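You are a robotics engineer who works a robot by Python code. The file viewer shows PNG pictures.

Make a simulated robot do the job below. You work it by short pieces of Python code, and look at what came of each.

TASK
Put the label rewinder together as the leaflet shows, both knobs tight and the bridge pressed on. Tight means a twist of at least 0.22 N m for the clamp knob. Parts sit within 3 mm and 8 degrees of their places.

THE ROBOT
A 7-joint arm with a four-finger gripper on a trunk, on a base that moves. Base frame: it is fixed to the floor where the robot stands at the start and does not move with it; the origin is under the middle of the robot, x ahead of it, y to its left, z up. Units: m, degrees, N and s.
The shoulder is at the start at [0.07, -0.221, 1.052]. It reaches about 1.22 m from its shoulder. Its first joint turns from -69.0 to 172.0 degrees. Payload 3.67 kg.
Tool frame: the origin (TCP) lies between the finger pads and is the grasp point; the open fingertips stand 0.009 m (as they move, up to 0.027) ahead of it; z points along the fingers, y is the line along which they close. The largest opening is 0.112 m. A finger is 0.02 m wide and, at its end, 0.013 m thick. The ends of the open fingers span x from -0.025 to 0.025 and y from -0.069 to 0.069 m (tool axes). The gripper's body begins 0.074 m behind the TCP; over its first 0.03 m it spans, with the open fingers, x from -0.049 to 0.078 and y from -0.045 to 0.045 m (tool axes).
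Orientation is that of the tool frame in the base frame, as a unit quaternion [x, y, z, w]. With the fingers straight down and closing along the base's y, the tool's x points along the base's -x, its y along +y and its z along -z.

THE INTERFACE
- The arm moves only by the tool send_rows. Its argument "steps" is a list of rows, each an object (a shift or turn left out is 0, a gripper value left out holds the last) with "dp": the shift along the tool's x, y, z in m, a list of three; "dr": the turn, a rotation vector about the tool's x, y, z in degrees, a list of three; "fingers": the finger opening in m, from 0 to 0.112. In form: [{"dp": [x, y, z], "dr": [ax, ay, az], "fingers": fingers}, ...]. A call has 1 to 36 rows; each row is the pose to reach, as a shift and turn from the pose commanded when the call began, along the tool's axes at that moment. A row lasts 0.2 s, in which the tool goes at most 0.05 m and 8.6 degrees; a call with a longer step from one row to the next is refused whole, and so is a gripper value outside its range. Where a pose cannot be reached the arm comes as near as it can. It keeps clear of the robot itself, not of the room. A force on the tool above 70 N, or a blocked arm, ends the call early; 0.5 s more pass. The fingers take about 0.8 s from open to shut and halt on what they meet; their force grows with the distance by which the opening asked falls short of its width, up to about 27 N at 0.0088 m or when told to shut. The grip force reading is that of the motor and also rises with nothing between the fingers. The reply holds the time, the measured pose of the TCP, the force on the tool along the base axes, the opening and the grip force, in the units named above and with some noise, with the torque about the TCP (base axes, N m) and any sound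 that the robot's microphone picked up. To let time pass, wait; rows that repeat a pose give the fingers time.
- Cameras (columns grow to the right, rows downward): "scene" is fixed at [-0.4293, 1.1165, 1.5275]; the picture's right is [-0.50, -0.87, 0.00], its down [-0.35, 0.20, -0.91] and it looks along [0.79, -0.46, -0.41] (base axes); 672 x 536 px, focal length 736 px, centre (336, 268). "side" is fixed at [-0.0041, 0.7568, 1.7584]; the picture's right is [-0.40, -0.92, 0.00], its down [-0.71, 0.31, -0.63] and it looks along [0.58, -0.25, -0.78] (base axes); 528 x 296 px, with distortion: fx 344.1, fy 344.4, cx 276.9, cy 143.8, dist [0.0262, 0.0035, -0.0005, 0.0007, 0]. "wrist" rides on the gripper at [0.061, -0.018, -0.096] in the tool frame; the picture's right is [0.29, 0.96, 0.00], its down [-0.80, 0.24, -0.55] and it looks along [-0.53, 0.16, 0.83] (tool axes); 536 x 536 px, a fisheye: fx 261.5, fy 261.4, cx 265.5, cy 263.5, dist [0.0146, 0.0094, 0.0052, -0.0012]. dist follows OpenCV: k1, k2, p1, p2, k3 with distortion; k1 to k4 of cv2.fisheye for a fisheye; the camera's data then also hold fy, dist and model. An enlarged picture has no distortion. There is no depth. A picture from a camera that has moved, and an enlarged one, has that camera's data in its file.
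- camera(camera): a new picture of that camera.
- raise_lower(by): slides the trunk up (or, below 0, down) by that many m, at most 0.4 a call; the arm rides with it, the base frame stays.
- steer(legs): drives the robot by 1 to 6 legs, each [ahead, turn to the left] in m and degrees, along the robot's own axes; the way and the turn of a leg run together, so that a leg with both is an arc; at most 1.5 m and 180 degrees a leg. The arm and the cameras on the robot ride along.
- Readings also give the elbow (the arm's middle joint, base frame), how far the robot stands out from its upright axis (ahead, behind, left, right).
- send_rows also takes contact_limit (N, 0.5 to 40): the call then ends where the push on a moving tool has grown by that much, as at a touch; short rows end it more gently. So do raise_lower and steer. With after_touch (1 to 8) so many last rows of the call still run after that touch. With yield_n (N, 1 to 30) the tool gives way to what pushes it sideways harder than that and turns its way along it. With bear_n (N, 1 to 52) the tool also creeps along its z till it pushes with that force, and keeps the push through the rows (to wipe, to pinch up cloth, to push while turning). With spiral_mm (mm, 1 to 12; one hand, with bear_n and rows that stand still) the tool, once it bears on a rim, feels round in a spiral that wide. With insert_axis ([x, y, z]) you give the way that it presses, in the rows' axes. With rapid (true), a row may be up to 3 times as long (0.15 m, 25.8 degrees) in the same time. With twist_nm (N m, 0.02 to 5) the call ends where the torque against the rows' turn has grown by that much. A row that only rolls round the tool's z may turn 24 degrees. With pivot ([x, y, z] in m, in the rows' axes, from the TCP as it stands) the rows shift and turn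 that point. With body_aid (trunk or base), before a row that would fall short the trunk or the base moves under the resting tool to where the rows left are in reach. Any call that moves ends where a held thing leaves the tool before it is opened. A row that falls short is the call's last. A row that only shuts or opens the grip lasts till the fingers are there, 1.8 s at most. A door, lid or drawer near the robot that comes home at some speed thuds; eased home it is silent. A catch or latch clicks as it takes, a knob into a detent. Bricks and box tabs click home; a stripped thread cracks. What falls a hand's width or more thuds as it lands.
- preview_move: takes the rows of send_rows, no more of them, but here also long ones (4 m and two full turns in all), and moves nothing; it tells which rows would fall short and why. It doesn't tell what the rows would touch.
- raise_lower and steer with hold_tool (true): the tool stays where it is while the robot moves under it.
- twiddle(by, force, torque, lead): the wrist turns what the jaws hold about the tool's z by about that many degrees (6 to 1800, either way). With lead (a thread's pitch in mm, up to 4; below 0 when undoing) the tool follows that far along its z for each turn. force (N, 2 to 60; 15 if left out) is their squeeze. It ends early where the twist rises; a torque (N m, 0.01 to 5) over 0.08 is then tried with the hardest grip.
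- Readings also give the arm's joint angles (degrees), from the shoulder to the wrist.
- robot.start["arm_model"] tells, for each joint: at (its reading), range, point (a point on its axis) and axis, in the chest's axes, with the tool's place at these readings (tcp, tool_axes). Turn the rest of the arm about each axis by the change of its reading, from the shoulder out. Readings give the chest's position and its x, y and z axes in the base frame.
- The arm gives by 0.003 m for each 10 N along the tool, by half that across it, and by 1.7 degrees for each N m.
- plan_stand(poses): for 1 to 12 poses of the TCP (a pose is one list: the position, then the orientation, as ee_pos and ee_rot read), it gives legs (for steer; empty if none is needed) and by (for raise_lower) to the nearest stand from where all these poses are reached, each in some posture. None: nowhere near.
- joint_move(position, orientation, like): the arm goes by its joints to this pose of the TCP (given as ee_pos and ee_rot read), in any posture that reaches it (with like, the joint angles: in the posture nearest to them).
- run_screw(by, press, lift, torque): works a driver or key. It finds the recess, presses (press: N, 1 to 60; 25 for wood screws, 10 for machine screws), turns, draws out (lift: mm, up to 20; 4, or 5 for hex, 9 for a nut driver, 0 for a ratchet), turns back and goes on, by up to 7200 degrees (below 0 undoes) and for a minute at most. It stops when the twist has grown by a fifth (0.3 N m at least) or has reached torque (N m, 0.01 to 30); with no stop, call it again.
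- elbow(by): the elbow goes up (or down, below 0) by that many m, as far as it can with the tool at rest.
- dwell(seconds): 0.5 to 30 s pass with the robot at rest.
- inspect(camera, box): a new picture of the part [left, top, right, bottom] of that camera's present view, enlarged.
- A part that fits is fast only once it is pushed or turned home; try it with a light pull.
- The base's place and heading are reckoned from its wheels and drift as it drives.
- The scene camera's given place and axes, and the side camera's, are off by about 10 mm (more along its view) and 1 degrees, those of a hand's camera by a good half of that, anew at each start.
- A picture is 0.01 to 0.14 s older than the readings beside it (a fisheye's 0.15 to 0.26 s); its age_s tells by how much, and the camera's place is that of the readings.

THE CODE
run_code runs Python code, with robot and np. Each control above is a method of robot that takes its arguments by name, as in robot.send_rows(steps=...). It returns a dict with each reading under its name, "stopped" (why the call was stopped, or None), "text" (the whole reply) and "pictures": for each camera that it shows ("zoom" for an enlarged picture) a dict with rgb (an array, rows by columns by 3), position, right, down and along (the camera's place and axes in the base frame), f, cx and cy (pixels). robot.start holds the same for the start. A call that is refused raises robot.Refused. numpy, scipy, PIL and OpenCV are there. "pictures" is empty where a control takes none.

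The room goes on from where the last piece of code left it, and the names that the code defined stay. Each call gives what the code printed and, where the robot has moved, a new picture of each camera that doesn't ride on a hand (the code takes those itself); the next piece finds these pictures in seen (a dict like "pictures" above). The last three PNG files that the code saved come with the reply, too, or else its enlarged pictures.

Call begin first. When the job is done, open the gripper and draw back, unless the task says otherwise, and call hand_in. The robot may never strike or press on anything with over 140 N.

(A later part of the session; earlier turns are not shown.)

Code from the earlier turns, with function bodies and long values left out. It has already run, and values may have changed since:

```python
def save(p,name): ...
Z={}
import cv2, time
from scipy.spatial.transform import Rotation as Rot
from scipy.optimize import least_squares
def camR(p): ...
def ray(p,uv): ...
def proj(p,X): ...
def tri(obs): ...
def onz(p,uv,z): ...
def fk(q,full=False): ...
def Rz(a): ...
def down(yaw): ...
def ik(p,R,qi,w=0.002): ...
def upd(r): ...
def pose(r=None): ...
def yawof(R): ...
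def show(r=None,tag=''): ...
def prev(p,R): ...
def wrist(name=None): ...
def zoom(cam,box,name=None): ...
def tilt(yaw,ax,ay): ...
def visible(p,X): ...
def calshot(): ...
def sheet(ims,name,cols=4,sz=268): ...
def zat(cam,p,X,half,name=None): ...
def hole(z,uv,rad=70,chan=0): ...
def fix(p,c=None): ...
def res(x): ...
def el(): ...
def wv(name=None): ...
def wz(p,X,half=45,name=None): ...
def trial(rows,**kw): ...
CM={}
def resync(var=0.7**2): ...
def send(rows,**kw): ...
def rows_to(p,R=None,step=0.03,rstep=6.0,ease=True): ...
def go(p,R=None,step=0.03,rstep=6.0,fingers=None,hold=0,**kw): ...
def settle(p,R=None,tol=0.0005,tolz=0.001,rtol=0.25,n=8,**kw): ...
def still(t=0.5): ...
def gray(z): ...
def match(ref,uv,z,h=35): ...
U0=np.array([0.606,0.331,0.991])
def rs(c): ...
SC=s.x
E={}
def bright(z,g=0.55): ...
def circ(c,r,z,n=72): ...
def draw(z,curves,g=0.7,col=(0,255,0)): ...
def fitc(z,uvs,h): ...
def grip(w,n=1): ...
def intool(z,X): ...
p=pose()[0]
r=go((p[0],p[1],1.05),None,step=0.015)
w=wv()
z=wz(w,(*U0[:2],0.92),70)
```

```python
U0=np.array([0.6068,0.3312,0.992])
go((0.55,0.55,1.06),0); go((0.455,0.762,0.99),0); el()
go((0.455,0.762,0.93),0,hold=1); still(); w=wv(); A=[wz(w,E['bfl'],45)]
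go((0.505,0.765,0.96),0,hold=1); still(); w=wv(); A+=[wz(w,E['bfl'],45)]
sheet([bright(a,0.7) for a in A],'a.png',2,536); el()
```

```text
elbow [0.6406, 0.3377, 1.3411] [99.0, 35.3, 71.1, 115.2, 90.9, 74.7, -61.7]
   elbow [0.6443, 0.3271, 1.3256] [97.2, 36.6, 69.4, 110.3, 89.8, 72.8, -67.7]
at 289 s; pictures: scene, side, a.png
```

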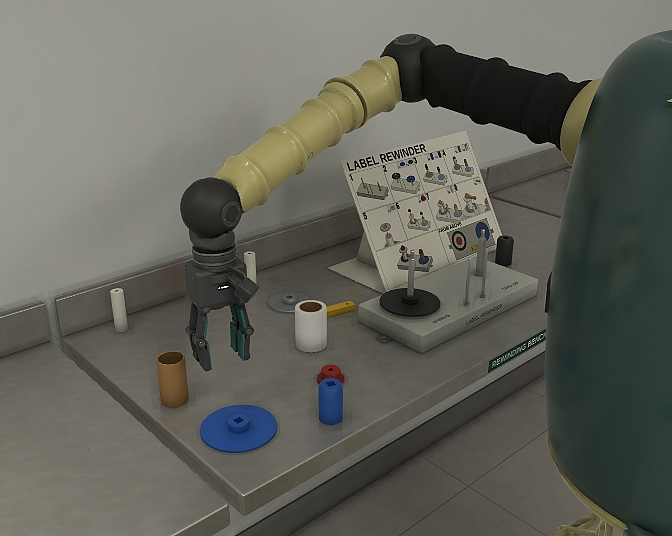

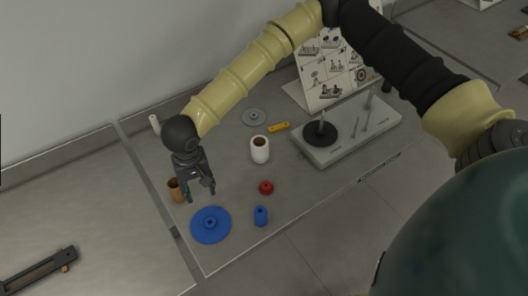

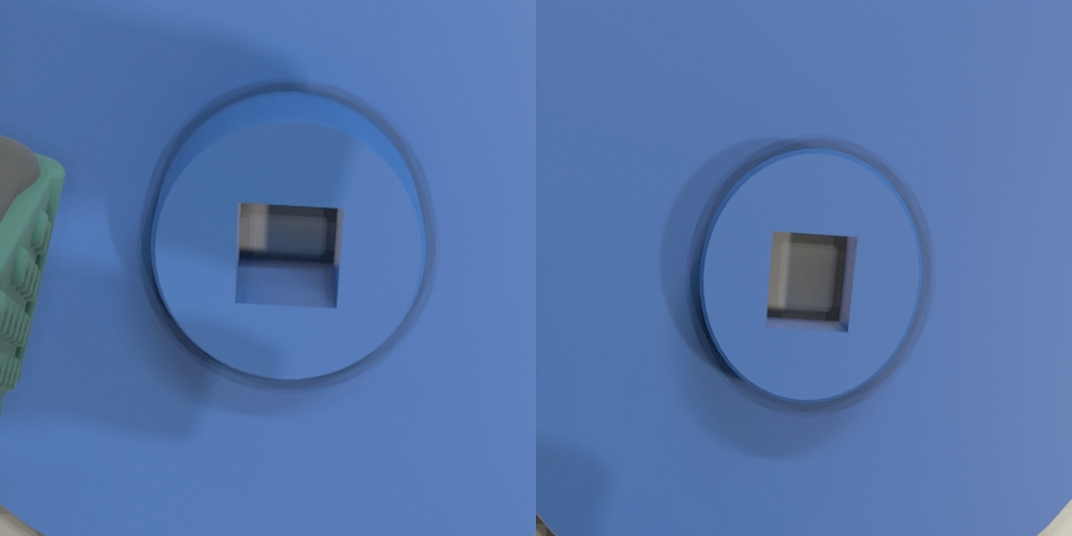

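```python
def sq(z,c,h):
    P=onz(z,c,h); an=[np.degrees(np.arctan2(*(P[i]-P[i-1])[[1,0]])) for i in range(4)]
    m=np.degrees(np.angle(np.mean(np.exp(4j*np.radians(an)))))/4
    print(P.mean(0),'ang %.1f'%m,np.round(np.array(an)%90,1),[round(float(np.linalg.norm(P[i]-P[i-1])*1000),1) for i in range(4)]); return P.mean(0),m
ca=[(238,202),(344,209),(337,308),(235,302)]; cb=[(773-536,231),(857-536,237),(849-536,332),(766-536,326)]
print(tri([(A[0],np.mean(ca,0)),(A[1],np.mean(cb,0))]))
a=sq(A[0],ca,0.8495); b=sq(A[1],cb,0.8495)
BF=((a[0]+b[0])/2)[:2]; ya=(a[1]+b[1])/2
grip(0.044)
go((*BF,0.95),ya); settle((*BF,0.89),ya,tol=0.001); still(); show()
w=wv('a.png'); z=wz(w,(*BF,0.8495),45)
save(draw(z,[circ(BF,0.0166,0.8495)],0.7),'b.png')
```

```text
(array([0.4514, 0.7633, 0.8489]), [0.0, 0.0])
[0.4513 0.7633 0.8495] ang 13.6 [13.9 13.1 13.9 13.3] [12.7, 12.8, 12.6, 12.8]
[0.4515 0.7633 0.8495] ang 13.7 [13.3 13.5 14.9 13.3] [12.7, 12.6, 12.7, 13.0]
 t 298.1 p [0.4511 0.7635 0.8898] yaw 13.7 zax [-0.002  -0.0002] F [0.9, 0.3, -0.8] T [-0.01, 0.0, -0.02] w 0.0442 gf 0.0 stop None
at 298 s; pictures: scene, side, a.png, b.png
```

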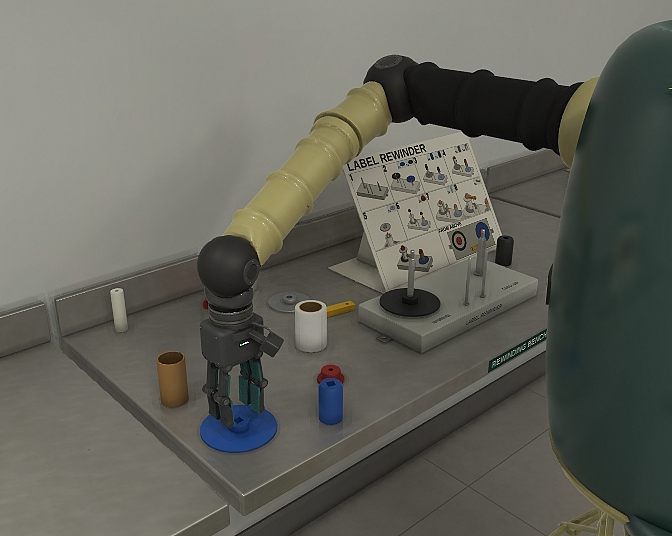

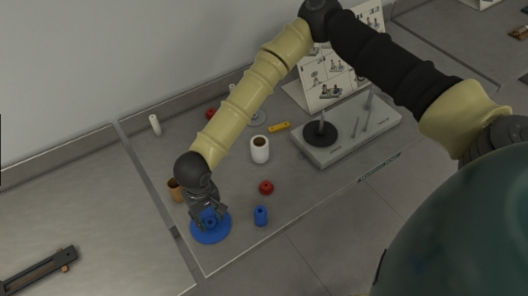

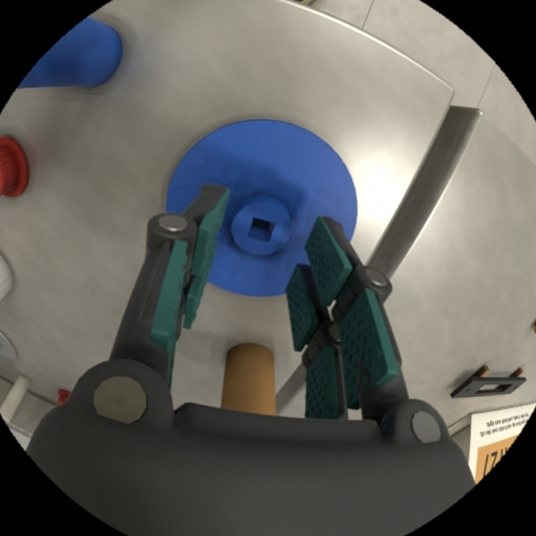

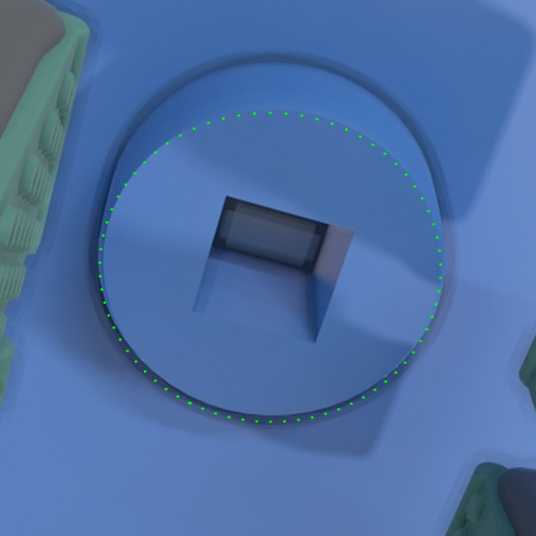

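```python
r=go((*BF,0.8685),None,step=0.004,contact_limit=5); show()
r=grip(0.0); show()
r=still(); print(r.get('mean force'))
G0=pose()
r=go((*BF,0.96),None,step=0.012); show()
still(); w=wv('a.png'); z=wz(w,pose()[0]-[0,0,0.018],45); save(bright(z,0.7),'b.png')
```

```text
t 299.7 p [0.4529 0.7632 0.8686] yaw 13.7 zax [-0.002  -0.0002] F [0.1, 0.0, -0.4] T [0.0, 0.0, -0.02] w 0.0442 gf 0.0 stop None
 t 300.5 p [0.4526 0.7634 0.8689] yaw 13.7 zax [-0.0022  0.0017] F [1.3, -0.7, 0.4] T [0.02, 0.0, 0.02] w 0.0302 gf 26.8 stop None
[-0.15, -0.05, 0.38]
 t 303.5 p [0.4527 0.7639 0.9581] yaw 13.7 zax [-0.0022  0.0017] F [0.2, -0.1, -0.8] T [-0.03, -0.01, -0.05] w 0.0302 gf 26.7 stop None
at 304 s; pictures: scene, side, a.png, b.png
```

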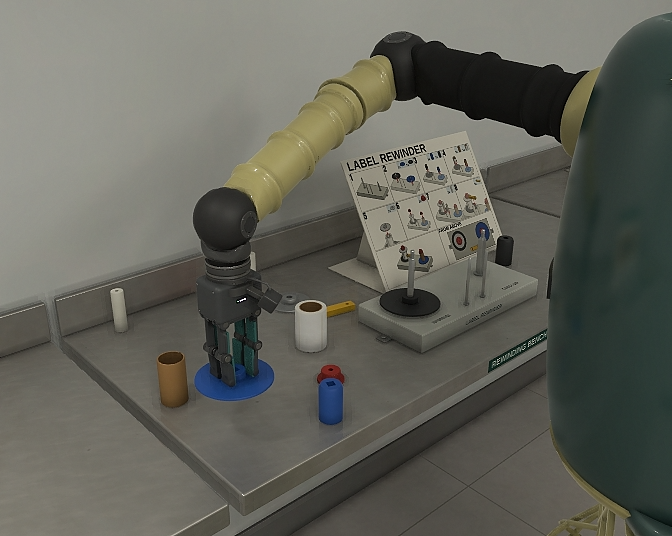

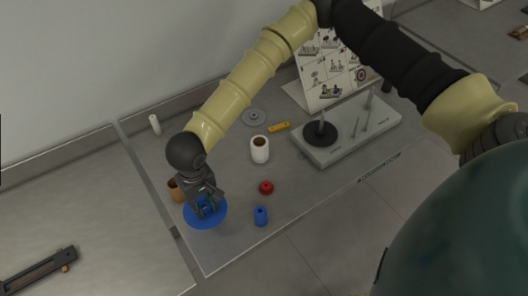

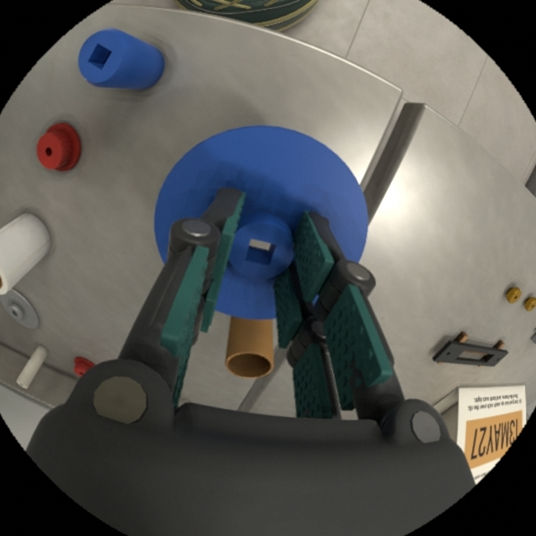

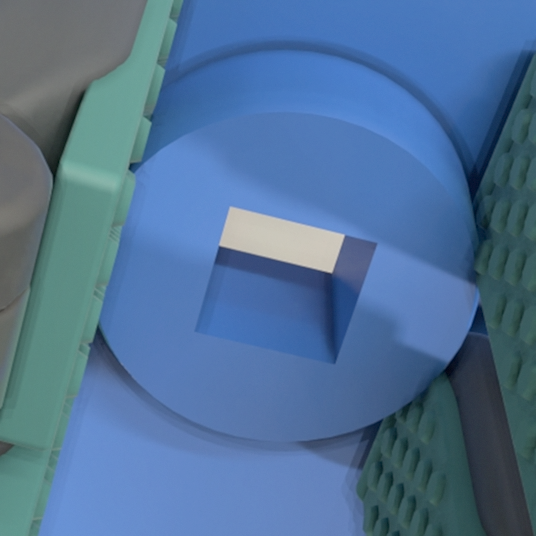

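```python
c=[(230,206),(377,242),(336,364),(195,331)]
for dz in (0.016,0.019,0.022):
    m,a=sq(z,c,z['pose'][0][2]-dz); print('   tool',intool(z,m),a-yawof(z['pose'][1]))
# rim fit
im=w['rgb'].astype(int); mask=((im[:,:,2]-im[:,:,0]>45)&(im[:,:,2]-im[:,:,1]>25)).astype(np.uint8)
cs=np.concatenate([x[:,0] for x in cv2.findContours(mask,cv2.RETR_EXTERNAL,cv2.CHAIN_APPROX_NONE)[0]]).astype(float)
p,R=w['pose']; pr=proj(w,circ(p,0.06,p[2]-0.031,720))
from scipy.spatial import cKDTree
d,_=cKDTree(pr).query(cs); pts=cs[(d<6)&((cs[:,1]<215)|((cs[:,1]>305)&(cs[:,0]>222)&(cs[:,0]<272)))]
def rim(x):
    Rr=R@Rot.from_rotvec([x[3],x[4],0]).as_matrix(); a=np.linspace(0,2*np.pi,3000)
    X=p+R@x[:3]+(np.c_[np.cos(a),np.sin(a),0*a]*0.06)@Rr.T
    return cKDTree(proj(w,X)).query(pts)[0]
s=least_squares(rim,[0,0,0.031,0,0],diff_step=None,x_scale=[1e-3]*3+[1e-2]*2,loss='soft_l1'); print(s.x[:3],np.degrees(s.x[3:]),np.sqrt(np.mean(s.fun**2)),len(pts))
sc=zoom('scene',[180,320,290,410],'a.png')
```

```text
[0.4519 0.7655 0.9426] ang 14.9 [14.9 14.8 15.3 14.7] [12.6, 12.6, 12.6, 12.7]
   tool [0.     0.0012 0.016 ] 1.2690933635675563
[0.4534 0.7663 0.9396] ang 14.9 [14.9 14.8 15.3 14.7] [12.9, 12.9, 13.0, 13.0]
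   tool [-0.0017  0.0017  0.019 ] 1.2690933635674888
[0.455  0.7672 0.9366] ang 14.9 [14.9 14.8 15.3 14.7] [13.3, 13.3, 13.3, 13.4]
   tool [-0.0034  0.0022  0.022 ] 1.269093363567542
[-0.0012  0.0013  0.0326] [ 0.3065 -0.1601] 0.3237108794131931 319
at 304 s; pictures: a.png
```

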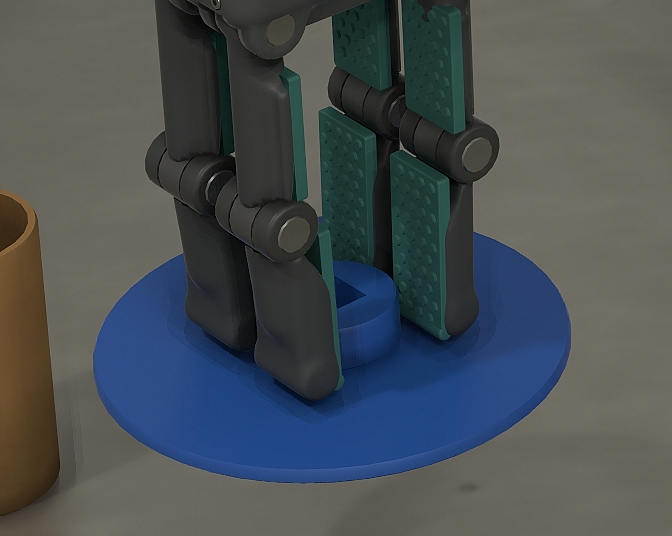

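```python
def tcp_for(X,off,R): 
    if np.isscalar(R): R=down(R)
    return (np.array([X[0],X[1],0])-R@np.array([off[0],off[1],0]))[:2]
T0=np.array([0.6537,0.1162,0.977])
off=(-0.0006,0.0014); ya=11.0
q=tcp_for(T0,off,ya); print(q)
go((*BF,1.07),None); go((0.60,0.35,1.07),ya); go((*q,1.07),ya); el()
settle((*q,1.022),ya,tol=0.0007); show()
r=go((*q,0.997),None,step=0.002,contact_limit=4); show()
r=still(); print(r['mean force'])
w=wv(); z=wz(w,pose()[0]-[0,0,0.018],45); save(bright(z,0.7),'b.png')
```

```text
[0.6534 0.1147]
   elbow [0.3138, -0.2142, 1.2266] [111.8, 114.4, 75.0, 123.1, 85.1, 98.7, -142.1]
 t 317.9 p [0.6539 0.1148 1.023 ] yaw 10.8 zax [0. 0.] F [0.1, -0.4, -0.5] T [0.02, -0.02, -0.01] w 0.0302 gf 26.9 stop None
 t 321.5 p [0.653  0.1145 0.9982] yaw 10.8 zax [0. 0.] F [0.5, 0.2, -0.3] T [0.02, 0.0, -0.03] w 0.0302 gf 26.6 stop None
[0.17, 0.18, -0.81]
at 322 s; pictures: scene, side, b.png
```

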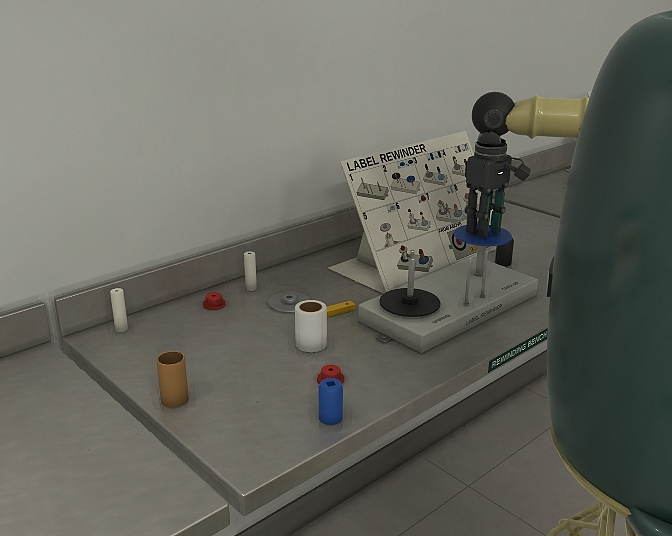

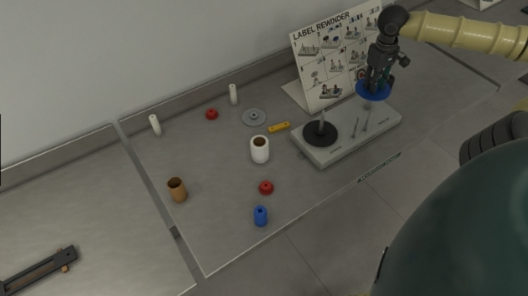

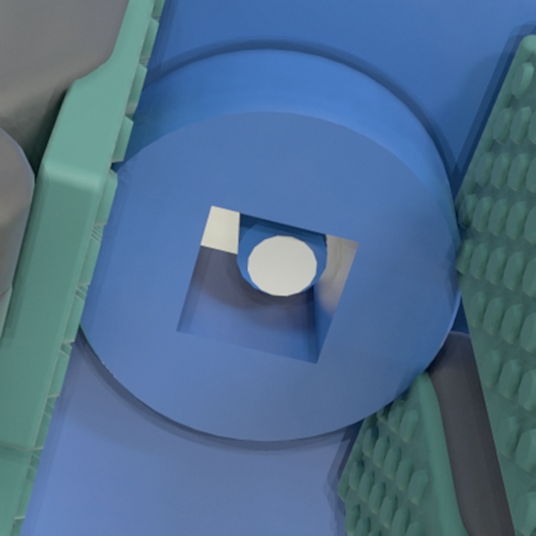

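```python
tp=onz(z,(282,266),0.977); hc=onz(z,(267,286),z['pose'][0][2]-0.018); print(tp,hc)
q=pose()[0][:2]+np.array([0,0.001])
r=go((*q,0.970),None,step=0.002,contact_limit=8,yield_n=3); show()
st=r['stopped']; r=still(); print(r['mean force'])
if not st:
    p=pose()[0]
    r=go((p[0],p[1],0.92),None,step=0.004,contact_limit=8,yield_n=3); show()
    if not r['stopped']:
        p=pose()[0]; r=go((p[0],p[1],0.904),None,step=0.001,contact_limit=4); show()
    r=still(); print(r['mean force'])
sc=zoom('scene',[435,205,525,295],'a.png'); w=wv('b.png')
```

```text
[0.6536 0.116  0.977 ] [0.6543 0.1149 0.9802]
 t 325.3 p [0.6519 0.1161 0.9683] yaw 10.8 zax [0. 0.] F [-0.4, 0.0, -0.3] T [-0.03, 0.0, 0.02] w 0.0302 gf 26.5 stop None
[-0.68, -0.81, -1.26]
 t 328.9 p [0.6525 0.1169 0.9216] yaw 10.8 zax [0. 0.] F [-1.2, -0.3, -1.0] T [0.04, 0.03, 0.05] w 0.0302 gf 26.8 stop None
STOP stopped in row 3: the force on the tool changed by as much as was asked; the commanded pose now lies on the row's line, as far along as the tool got
 t 330.1 p [0.6518 0.1144 0.9205] yaw 10.8 zax [0. 0.] F [-2.1, 0.9, -1.6] T [0.0, 0.06, 0.02] w 0.0302 gf 26.4 stop stopped in row 3: the force on the tool changed by as much as was asked; the commanded pose now lies on the row's line, as far along as the tool got
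[-2.72, 0.32, -1.3]
at 331 s; pictures: scene, side, a.png, b.png
```

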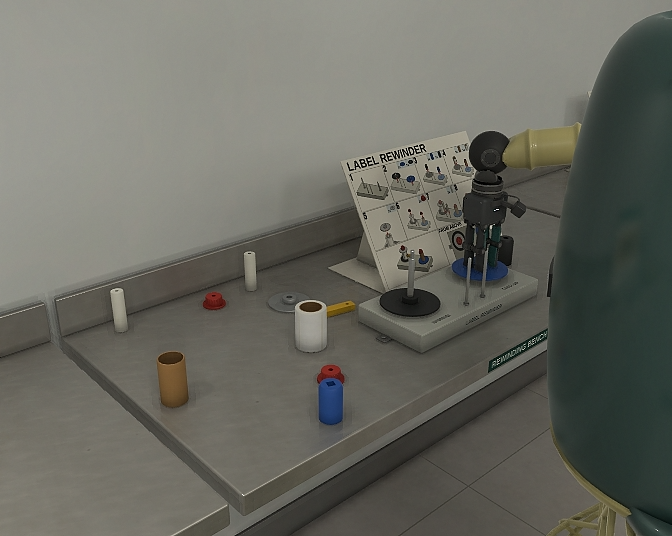

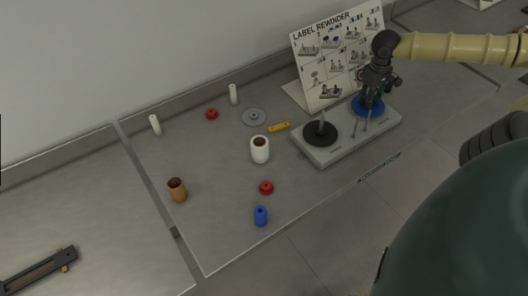

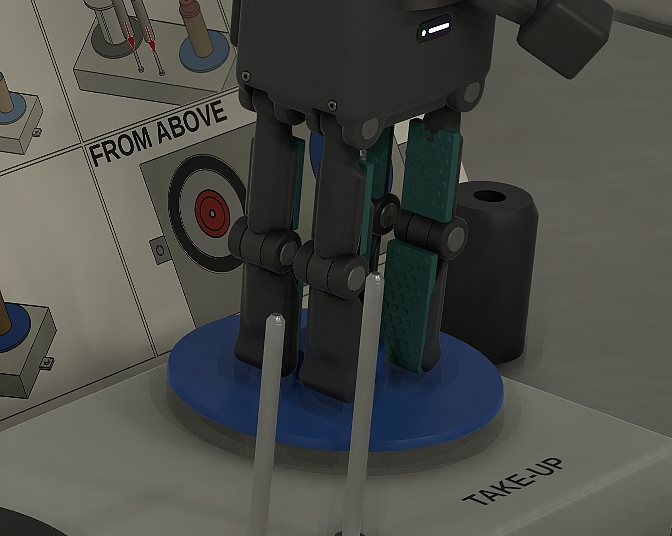

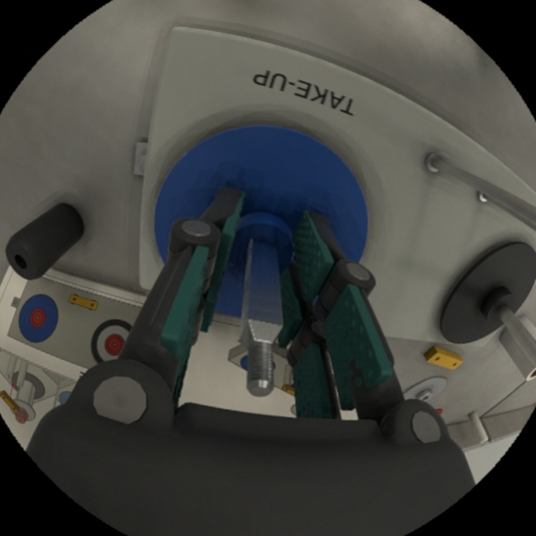

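```python
p=pose()[0]; r=go((p[0]-0.0005,p[1]+0.0005,0.905),None,step=0.0015,contact_limit=7,yield_n=2); show()
r=still(); print(r['mean force'])
p=pose()[0]
r=grip(0.05)
r=go((T0[0],T0[1],1.05),None,step=0.015); show()
still(); sc=zoom('scene',[435,215,525,305],'a.png'); w=wv(); z=wz(w,(*T0[:2],0.92),70)
save(draw(z,[circ(T0,0.0166,0.893),circ(T0,0.06,0.881),circ(T0,0.003,0.977)],0.6),'b.png')
```

```text
STOP stopped in row 8: the force on the tool changed by as much as was asked; the commanded pose now lies on the row's line, as far along as the tool got
 t 332.6 p [0.6517 0.1169 0.9121] yaw 10.8 zax [0. 0.] F [-1.7, -0.1, 1.3] T [-0.03, 0.02, -0.02] w 0.0302 gf 27.1 stop stopped in row 8: the force on the tool changed by as much as was asked; the commanded pose now lies on the row's line, as far along as the tool got
[-1.83, 0.46, 1.84]
 t 336.6 p [0.653  0.1156 1.051 ] yaw 10.8 zax [-0.0002  0.002 ] F [-0.4, -1.0, -0.7] T [0.01, 0.0, -0.02] w 0.0504 gf 0.0 stop None
at 337 s; pictures: scene, side, a.png, b.png
```

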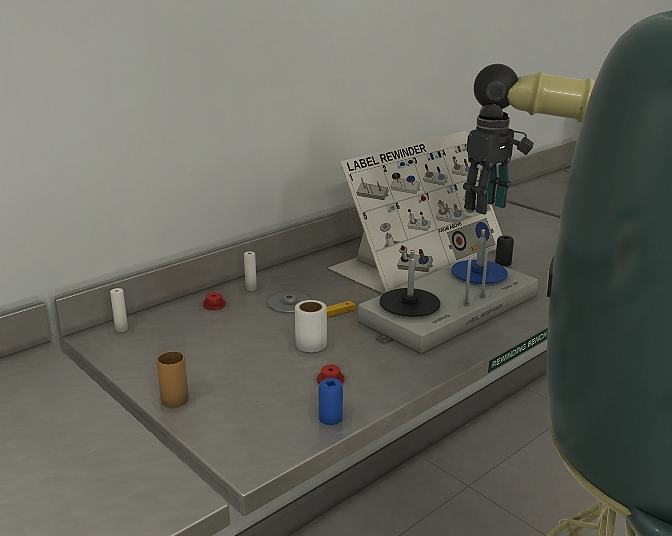

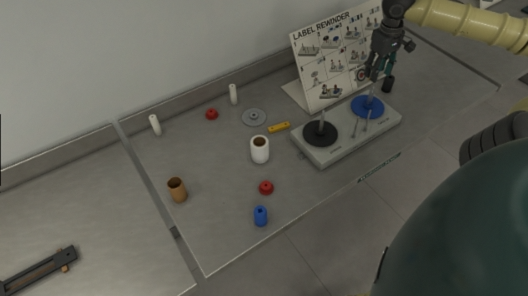

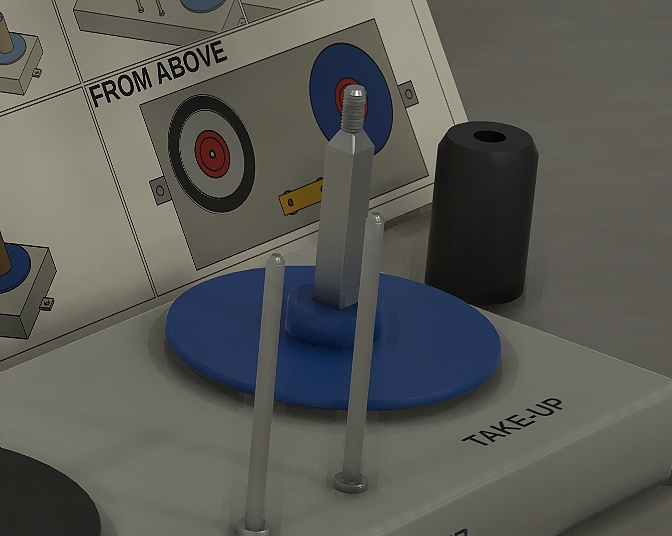

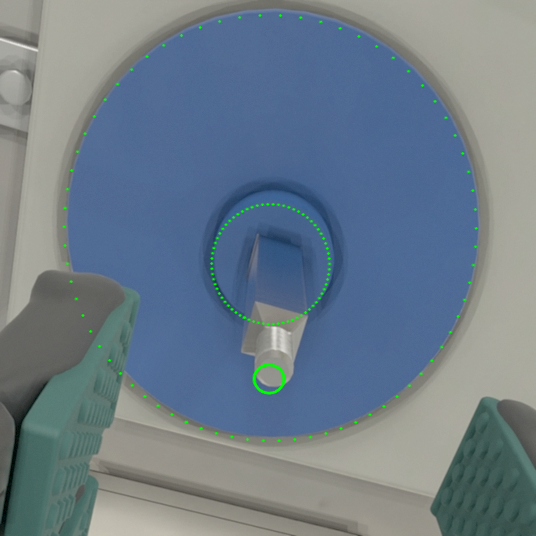

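```python
T0=np.array([0.6530,0.1166,0.977])
print('leaflet foot',onz(fix(Z['d'],SC),[(124,277),(520,122)],0.834))
go((0.66,0.10,1.06),10); go((0.725,-0.035,1.05),10); el(); grip(0.06)
go((0.728,-0.034,0.985),10,hold=1); still(); w=wv('b.png'); A=[wz(w,E['khub']-[0,0,0.02],50)]
go((0.69,-0.04,0.985),10,hold=1); still(); w=wv(); A+=[wz(w,E['khub']-[0,0,0.02],50)]
sheet([bright(a,0.55) for a in A],'a.png',2,536); el()
```

```text
leaflet foot [[ 0.7422  0.2925  0.834 ]
 [ 0.815  -0.1099  0.834 ]]
   elbow [0.2839, -0.2246, 1.2215] [110.9, 117.9, 77.6, 108.6, 81.6, 98.6, -159.4]
   elbow [0.2459, -0.2316, 1.208] [109.5, 121.9, 70.8, 109.3, 79.2, 90.9, -161.4]
at 348 s; pictures: scene, side, b.png, a.png
```

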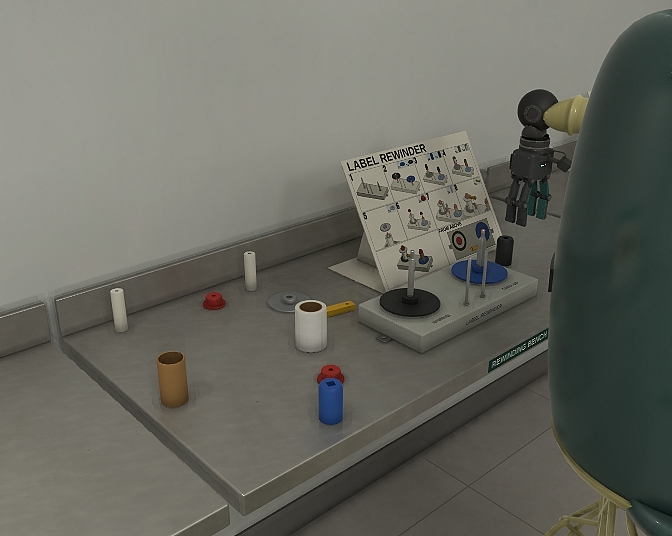

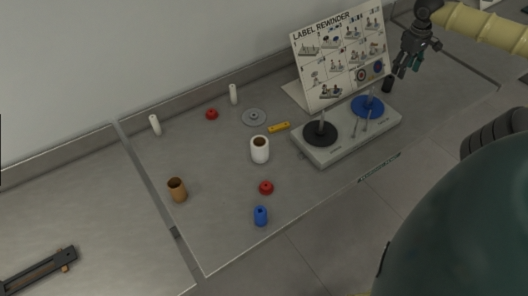

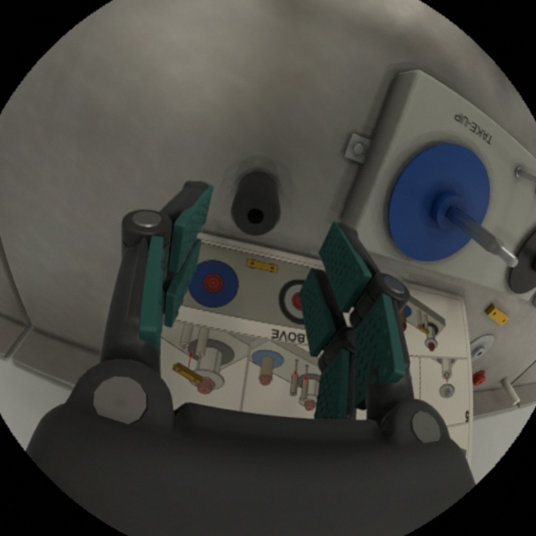

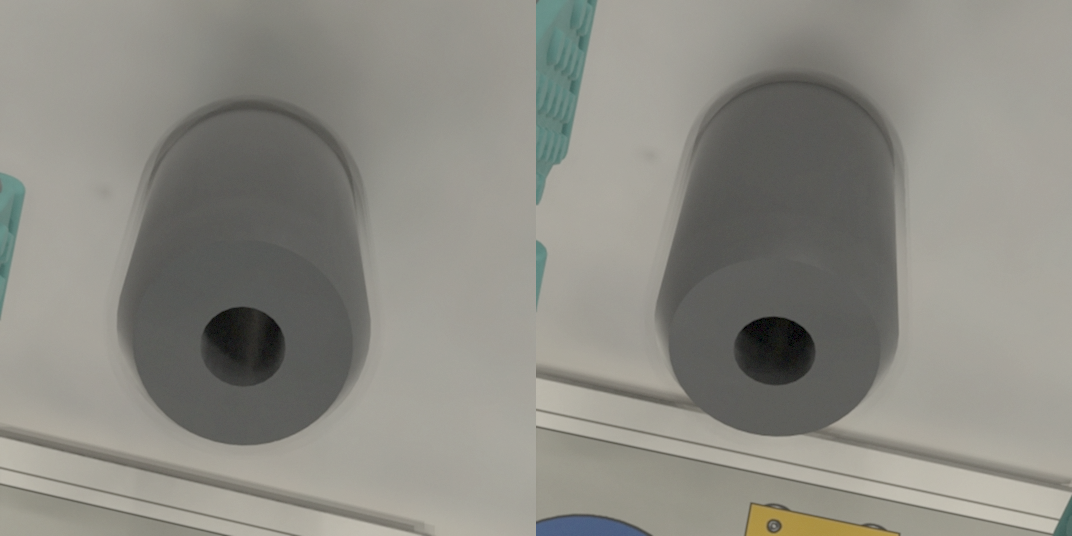

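```python
X,e=tri([(A[0],(243.5,346.5)),(A[1],(775-536,351))]); print(X,e)
for h in (X[2],0.900,0.904):
    print(h,fitc(A[0],[(201,346),(286,346),(243,307),(243,386)],h),fitc(A[1],[(734-536,351),(816-536,351),(775-536,317),(775-536,385)],h), 'top',fitc(A[0],[(133,345),(353,345),(243,445),(245,240)],h)[1])
    c=fitc(A[0],[(201,346),(286,346),(243,307),(243,386)],h)[0]
    print('   foot',np.linalg.norm(onz(A[0],(249,110),0.834)[:2]-c),'side',np.linalg.norm(onz(A[0],(370,325),h-0.007)[:2]-c))
KH=X[:2]
settle((*KH,0.945),10,tol=0.001); still(); w=wv(); z=wz(w,X,55)
save(draw(z,[circ(KH,0.0063,X[2]),circ(KH,0.0165,X[2]),circ(KH,0.0195,0.834)],0.6),'a.png')
```

```text
[ 0.7387 -0.0352  0.9031] [0.0004, 0.0004]
0.9031332767197279 (array([ 0.7387, -0.0348]), np.float64(0.0061181123812498435)) (array([ 0.7388, -0.0356]), np.float64(0.006159734825717192)) top 0.01583704663377809
   foot 0.017011788455917744 side 0.0186805585190267
0.9 (array([ 0.7399, -0.0343]), np.float64(0.0062274027830630145)) (array([ 0.7407, -0.035 ]), np.float64(0.006271426095878869)) top 0.016119950425469196
   foot 0.018328369305334567 side 0.019006914314274797
0.904 (array([ 0.7383, -0.0349]), np.float64(0.006087880600181084)) (array([ 0.7383, -0.0358]), np.float64(0.006128838919386835)) top 0.015758790123328124
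   foot 0.01664776275289686 side 0.01859030614022749
at 353 s; pictures: scene, side, a.png
```

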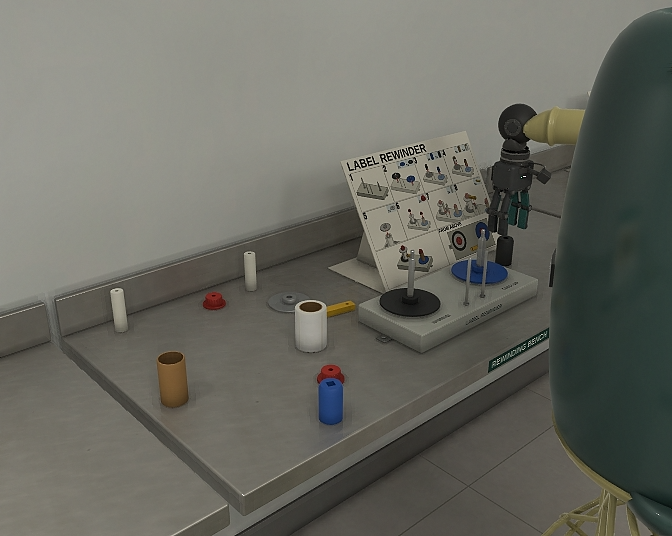

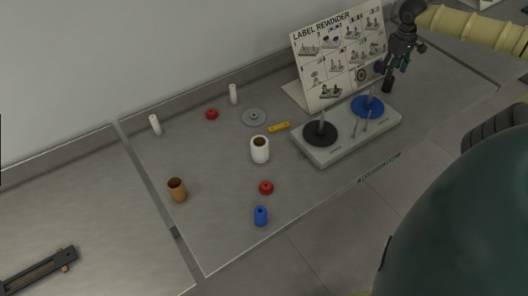

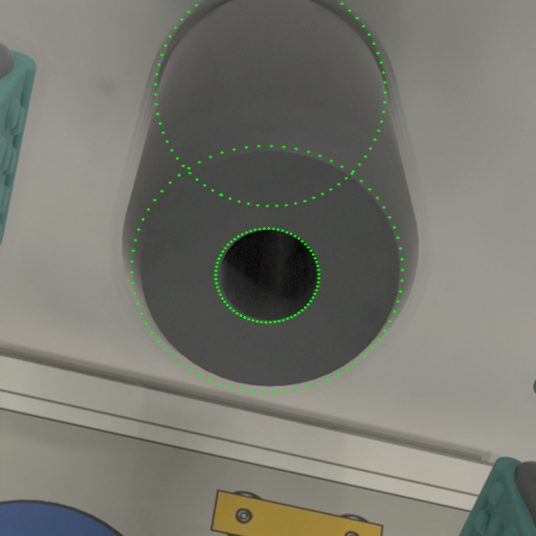

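```python
r=go((*KH,0.892),None,step=0.005,contact_limit=5); show()
r=grip(0.0); show()
r=still(); print(r.get('mean force'))
G0=pose()
w=wv(); zb=wz(w,(*KH,0.885),70)
r=go((*KH,0.95),None,step=0.012); go((0.71,-0.03,1.08),None); show()
still(); w=wv('a.png'); z=wz(w,pose()[0]-[0,0,0.007],70)
def tcirc(z,x,y,dz,r,n=48):
    p,R=z['pose']; a=np.linspace(0,2*np.pi,n+1); return p+np.c_[x+r*np.cos(a),y+r*np.sin(a),np.full(n+1,dz)]@R.T
dzt=G0[0][2]-0.902; dzb=G0[0][2]-0.834
sheet([draw(k,[tcirc(k,0,0,dzt,0.0063),tcirc(k,0,0,dzt,0.016),tcirc(k,0,0,dzb,0.019)],0.6) for k in (zb,z)],'b.png',2,536)
```

```text
t 356.0 p [ 0.7395 -0.0367  0.8901] yaw 10.0 zax [0.002  0.0002] F [1.0, -0.5, 0.3] T [0.06, -0.04, 0.01] w 0.06 gf 0.0 stop None
 t 357.1 p [ 0.7388 -0.0346  0.8914] yaw 9.9 zax [ 0.0042 -0.0016] F [0.6, -0.7, 0.5] T [0.0, 0.01, 0.01] w 0.0371 gf 27.2 stop None
[-0.17, -0.44, 1.14]
 t 361.9 p [ 0.7104 -0.0292  1.0813] yaw 9.9 zax [0.004  0.0003] F [0.2, -0.7, -1.4] T [0.04, 0.01, 0.03] w 0.0371 gf 26.4 stop None
at 362 s; pictures: scene, side, a.png, b.png
```

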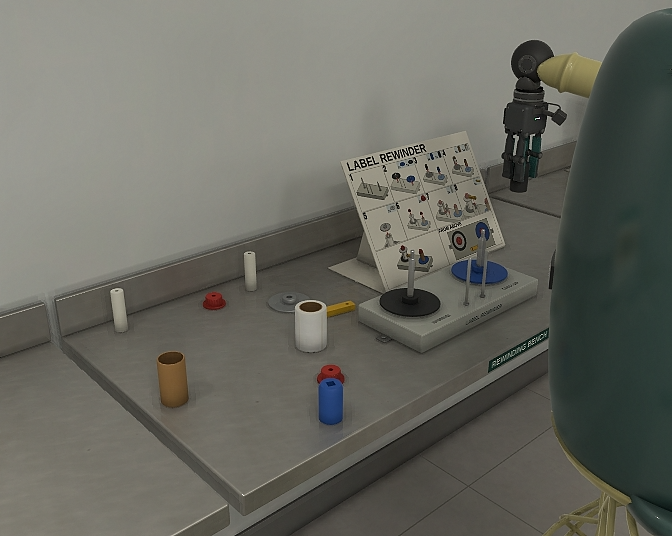

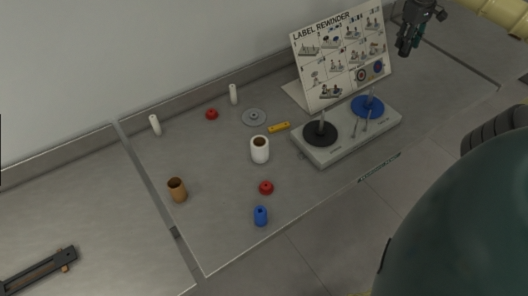

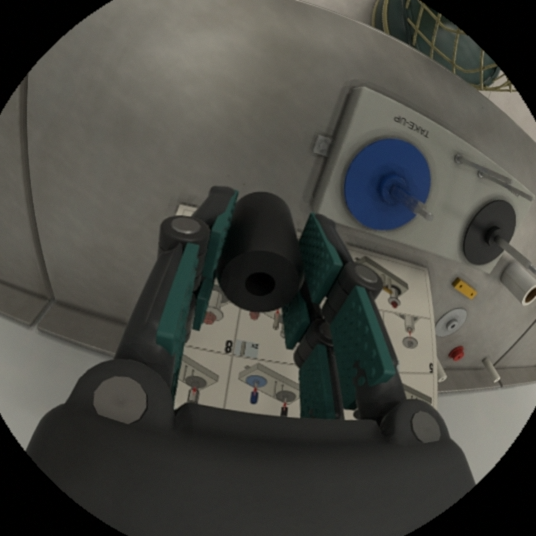

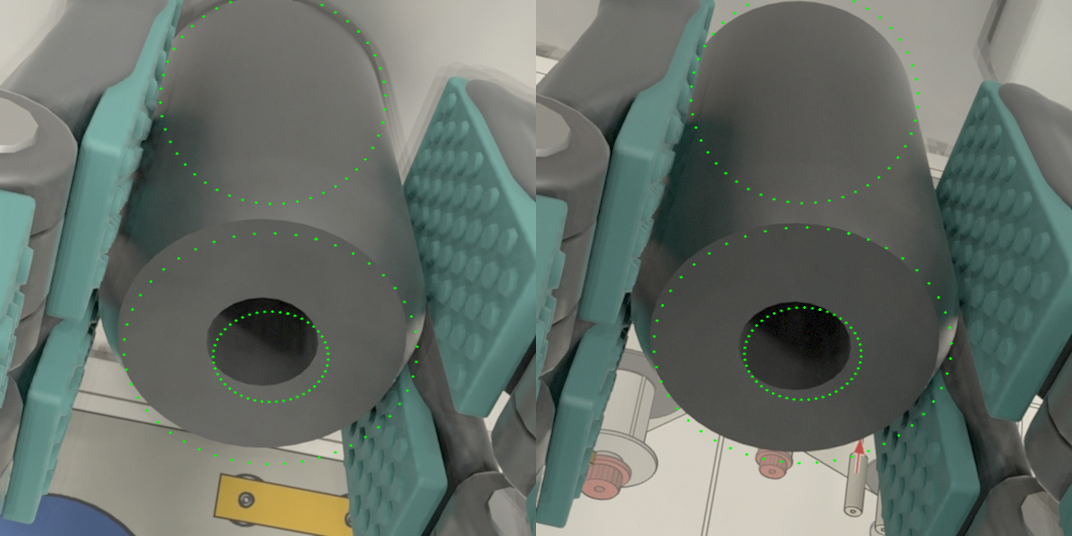

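```python
off=(0.0,-0.001); ya=10
q=tcp_for(U0,off,ya); print(q)
go((0.66,0.1,1.10),ya); go((*q,1.10),ya); el()
settle((*q,1.060),ya,tol=0.0007); still(); show()
sc=zoom('scene',[370,205,460,295],'a.png'); w=wv(); z=wz(w,(*U0[:2],0.99),70); save(bright(z,0.6),'b.png')
r=go((*q,1.038),None,step=0.002,contact_limit=4); show()
r=still(); print(r['mean force'])
```

```text
[0.6066 0.3322]
   elbow [0.4725, -0.1236, 1.2934] [113.1, 92.6, 70.5, 131.3, 91.3, 93.3, -111.4]
 t 371.8 p [0.6064 0.3325 1.0602] yaw 9.9 zax [ 0.0002 -0.002 ] F [0.2, -0.4, -0.2] T [-0.02, -0.02, -0.01] w 0.0371 gf 27.0 stop None
 t 374.6 p [0.6081 0.333  1.0373] yaw 9.9 zax [ 0.0002 -0.002 ] F [0.1, -0.2, -1.4] T [0.01, -0.01, -0.01] w 0.0371 gf 26.4 stop None
[-0.13, -0.1, -0.34]
at 375 s; pictures: scene, side, a.png, b.png
```

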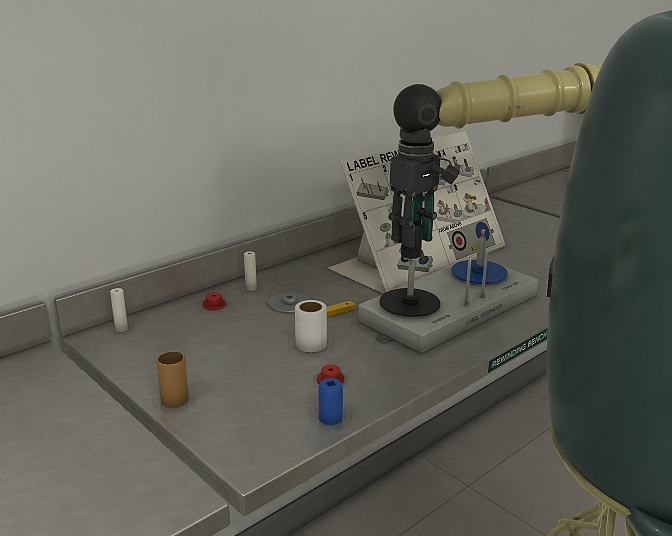

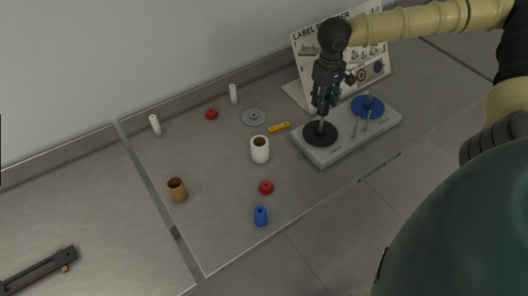

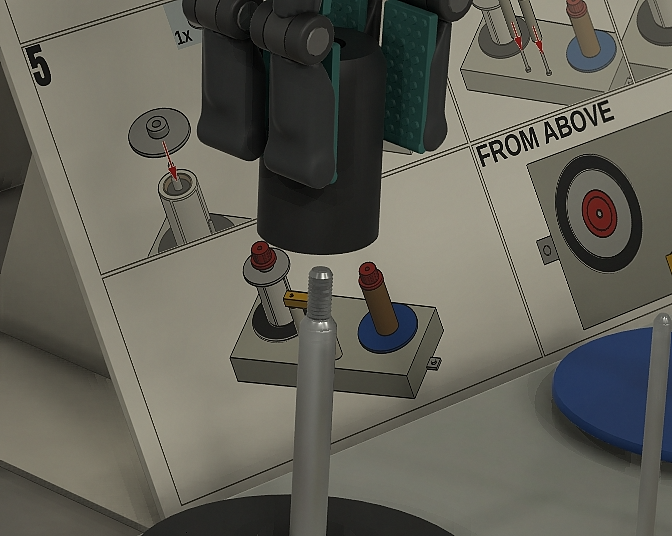

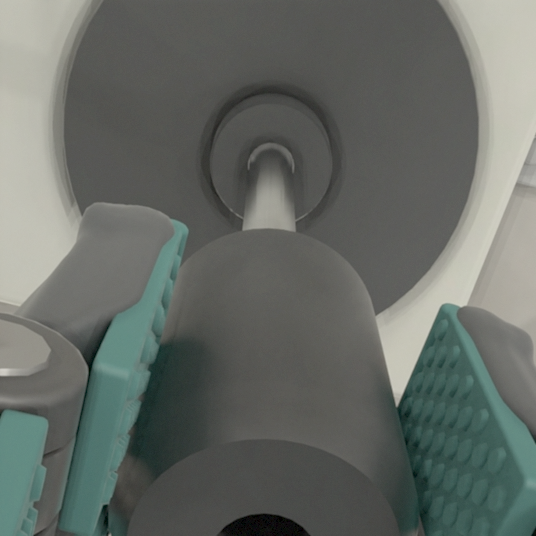

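```python
def slide(zt,step=0.003,lim=8,yn=2,dxy=(0,0)):
    p=CM['p']; r=go((p[0]+dxy[0],p[1]+dxy[1],zt),None,step=step,contact_limit=lim,yield_n=yn); st=r['stopped']
    r=still(); print('slide ->',pose()[0],'F',r['mean force'],'T',r['wrist_torque'],'stopped' if st else '')
    return st
st=slide(1.015,0.002,dxy=(-0.0005,-0.0005))
if not st: st=slide(0.960,0.004)
if not st: st=slide(0.945,0.0015)
sc=zoom('scene',[365,225,455,315],'a.png'); w=wv('b.png')
```

```text
slide -> [0.6061 0.3318 1.0148] F [-0.11, 0.31, -0.55] T [0.0, 0.0, 0.0] 
slide -> [0.6057 0.3315 0.96  ] F [-1.27, 0.82, 0.08] T [0.06, -0.03, 0.03] 
STOP stopped in row 10: the force on the tool changed by as much as was asked; the commanded pose now lies on the row's line, as far along as the tool got
slide -> [0.6064 0.3318 0.9509] F [0.39, 0.2, -0.56] T [0.01, 0.03, 0.05] stopped
at 385 s; pictures: scene, side, a.png, b.png
```

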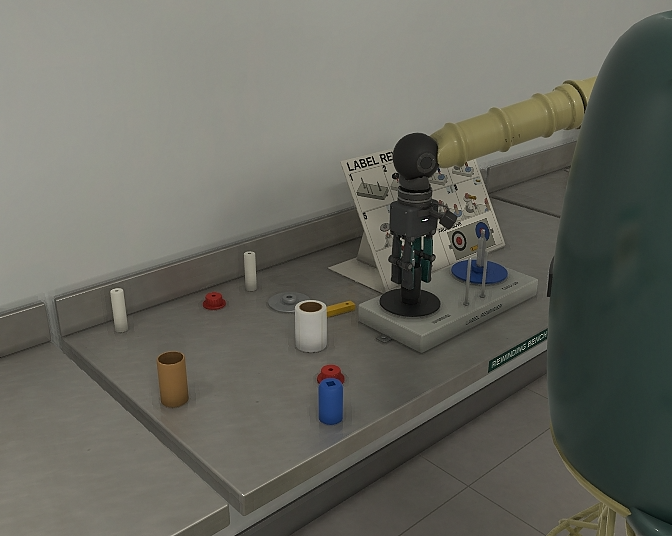

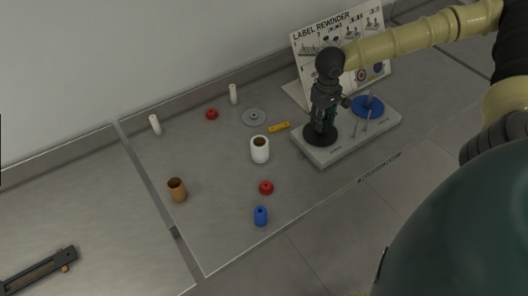

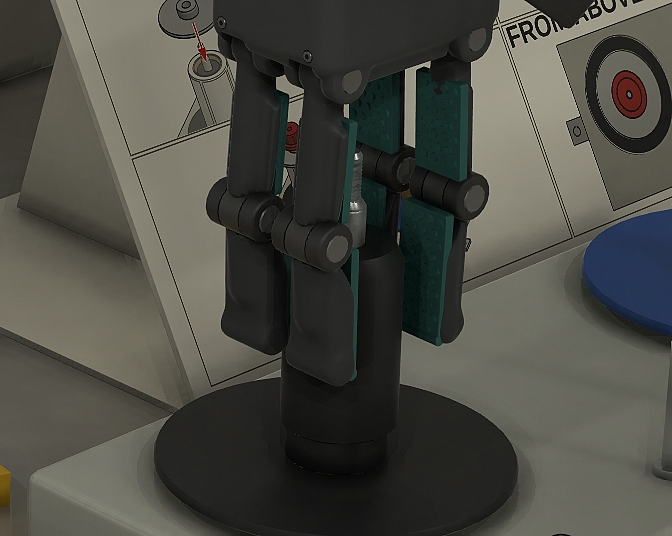

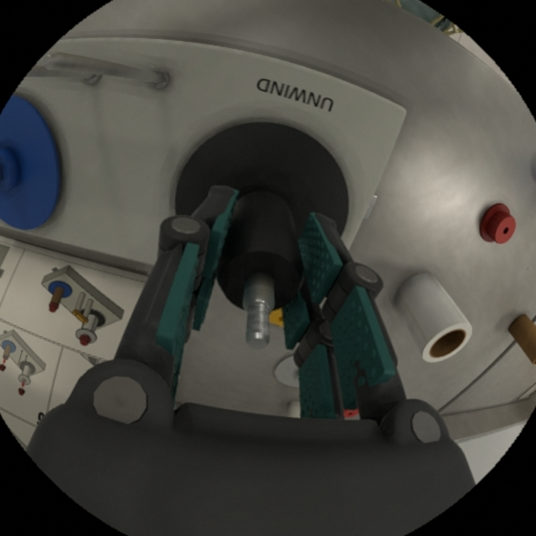

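```python
grip(0.06); p=CM['p']
go((p[0],p[1],1.06),None,step=0.015)
go((0.50,0.55,1.06),0); go((0.405,0.625,1.02),0); el()
go((0.405,0.625,0.965),0,hold=1); still(); w=wv('b.png'); A=[wz(w,E['bhub'],45)]
go((0.45,0.635,0.975),0,hold=1); still(); w=wv(); A+=[wz(w,E['bhub'],45)]
sheet([bright(a,0.7) for a in A],'a.png',2,536); el()
```

```text
elbow [0.6429, 0.2294, 1.3716] [103.1, 47.1, 67.5, 134.4, 87.4, 75.0, -54.4]
   elbow [0.645, 0.2234, 1.351] [100.7, 47.7, 64.4, 128.6, 84.4, 72.0, -60.1]
at 397 s; pictures: scene, side, b.png, a.png
```

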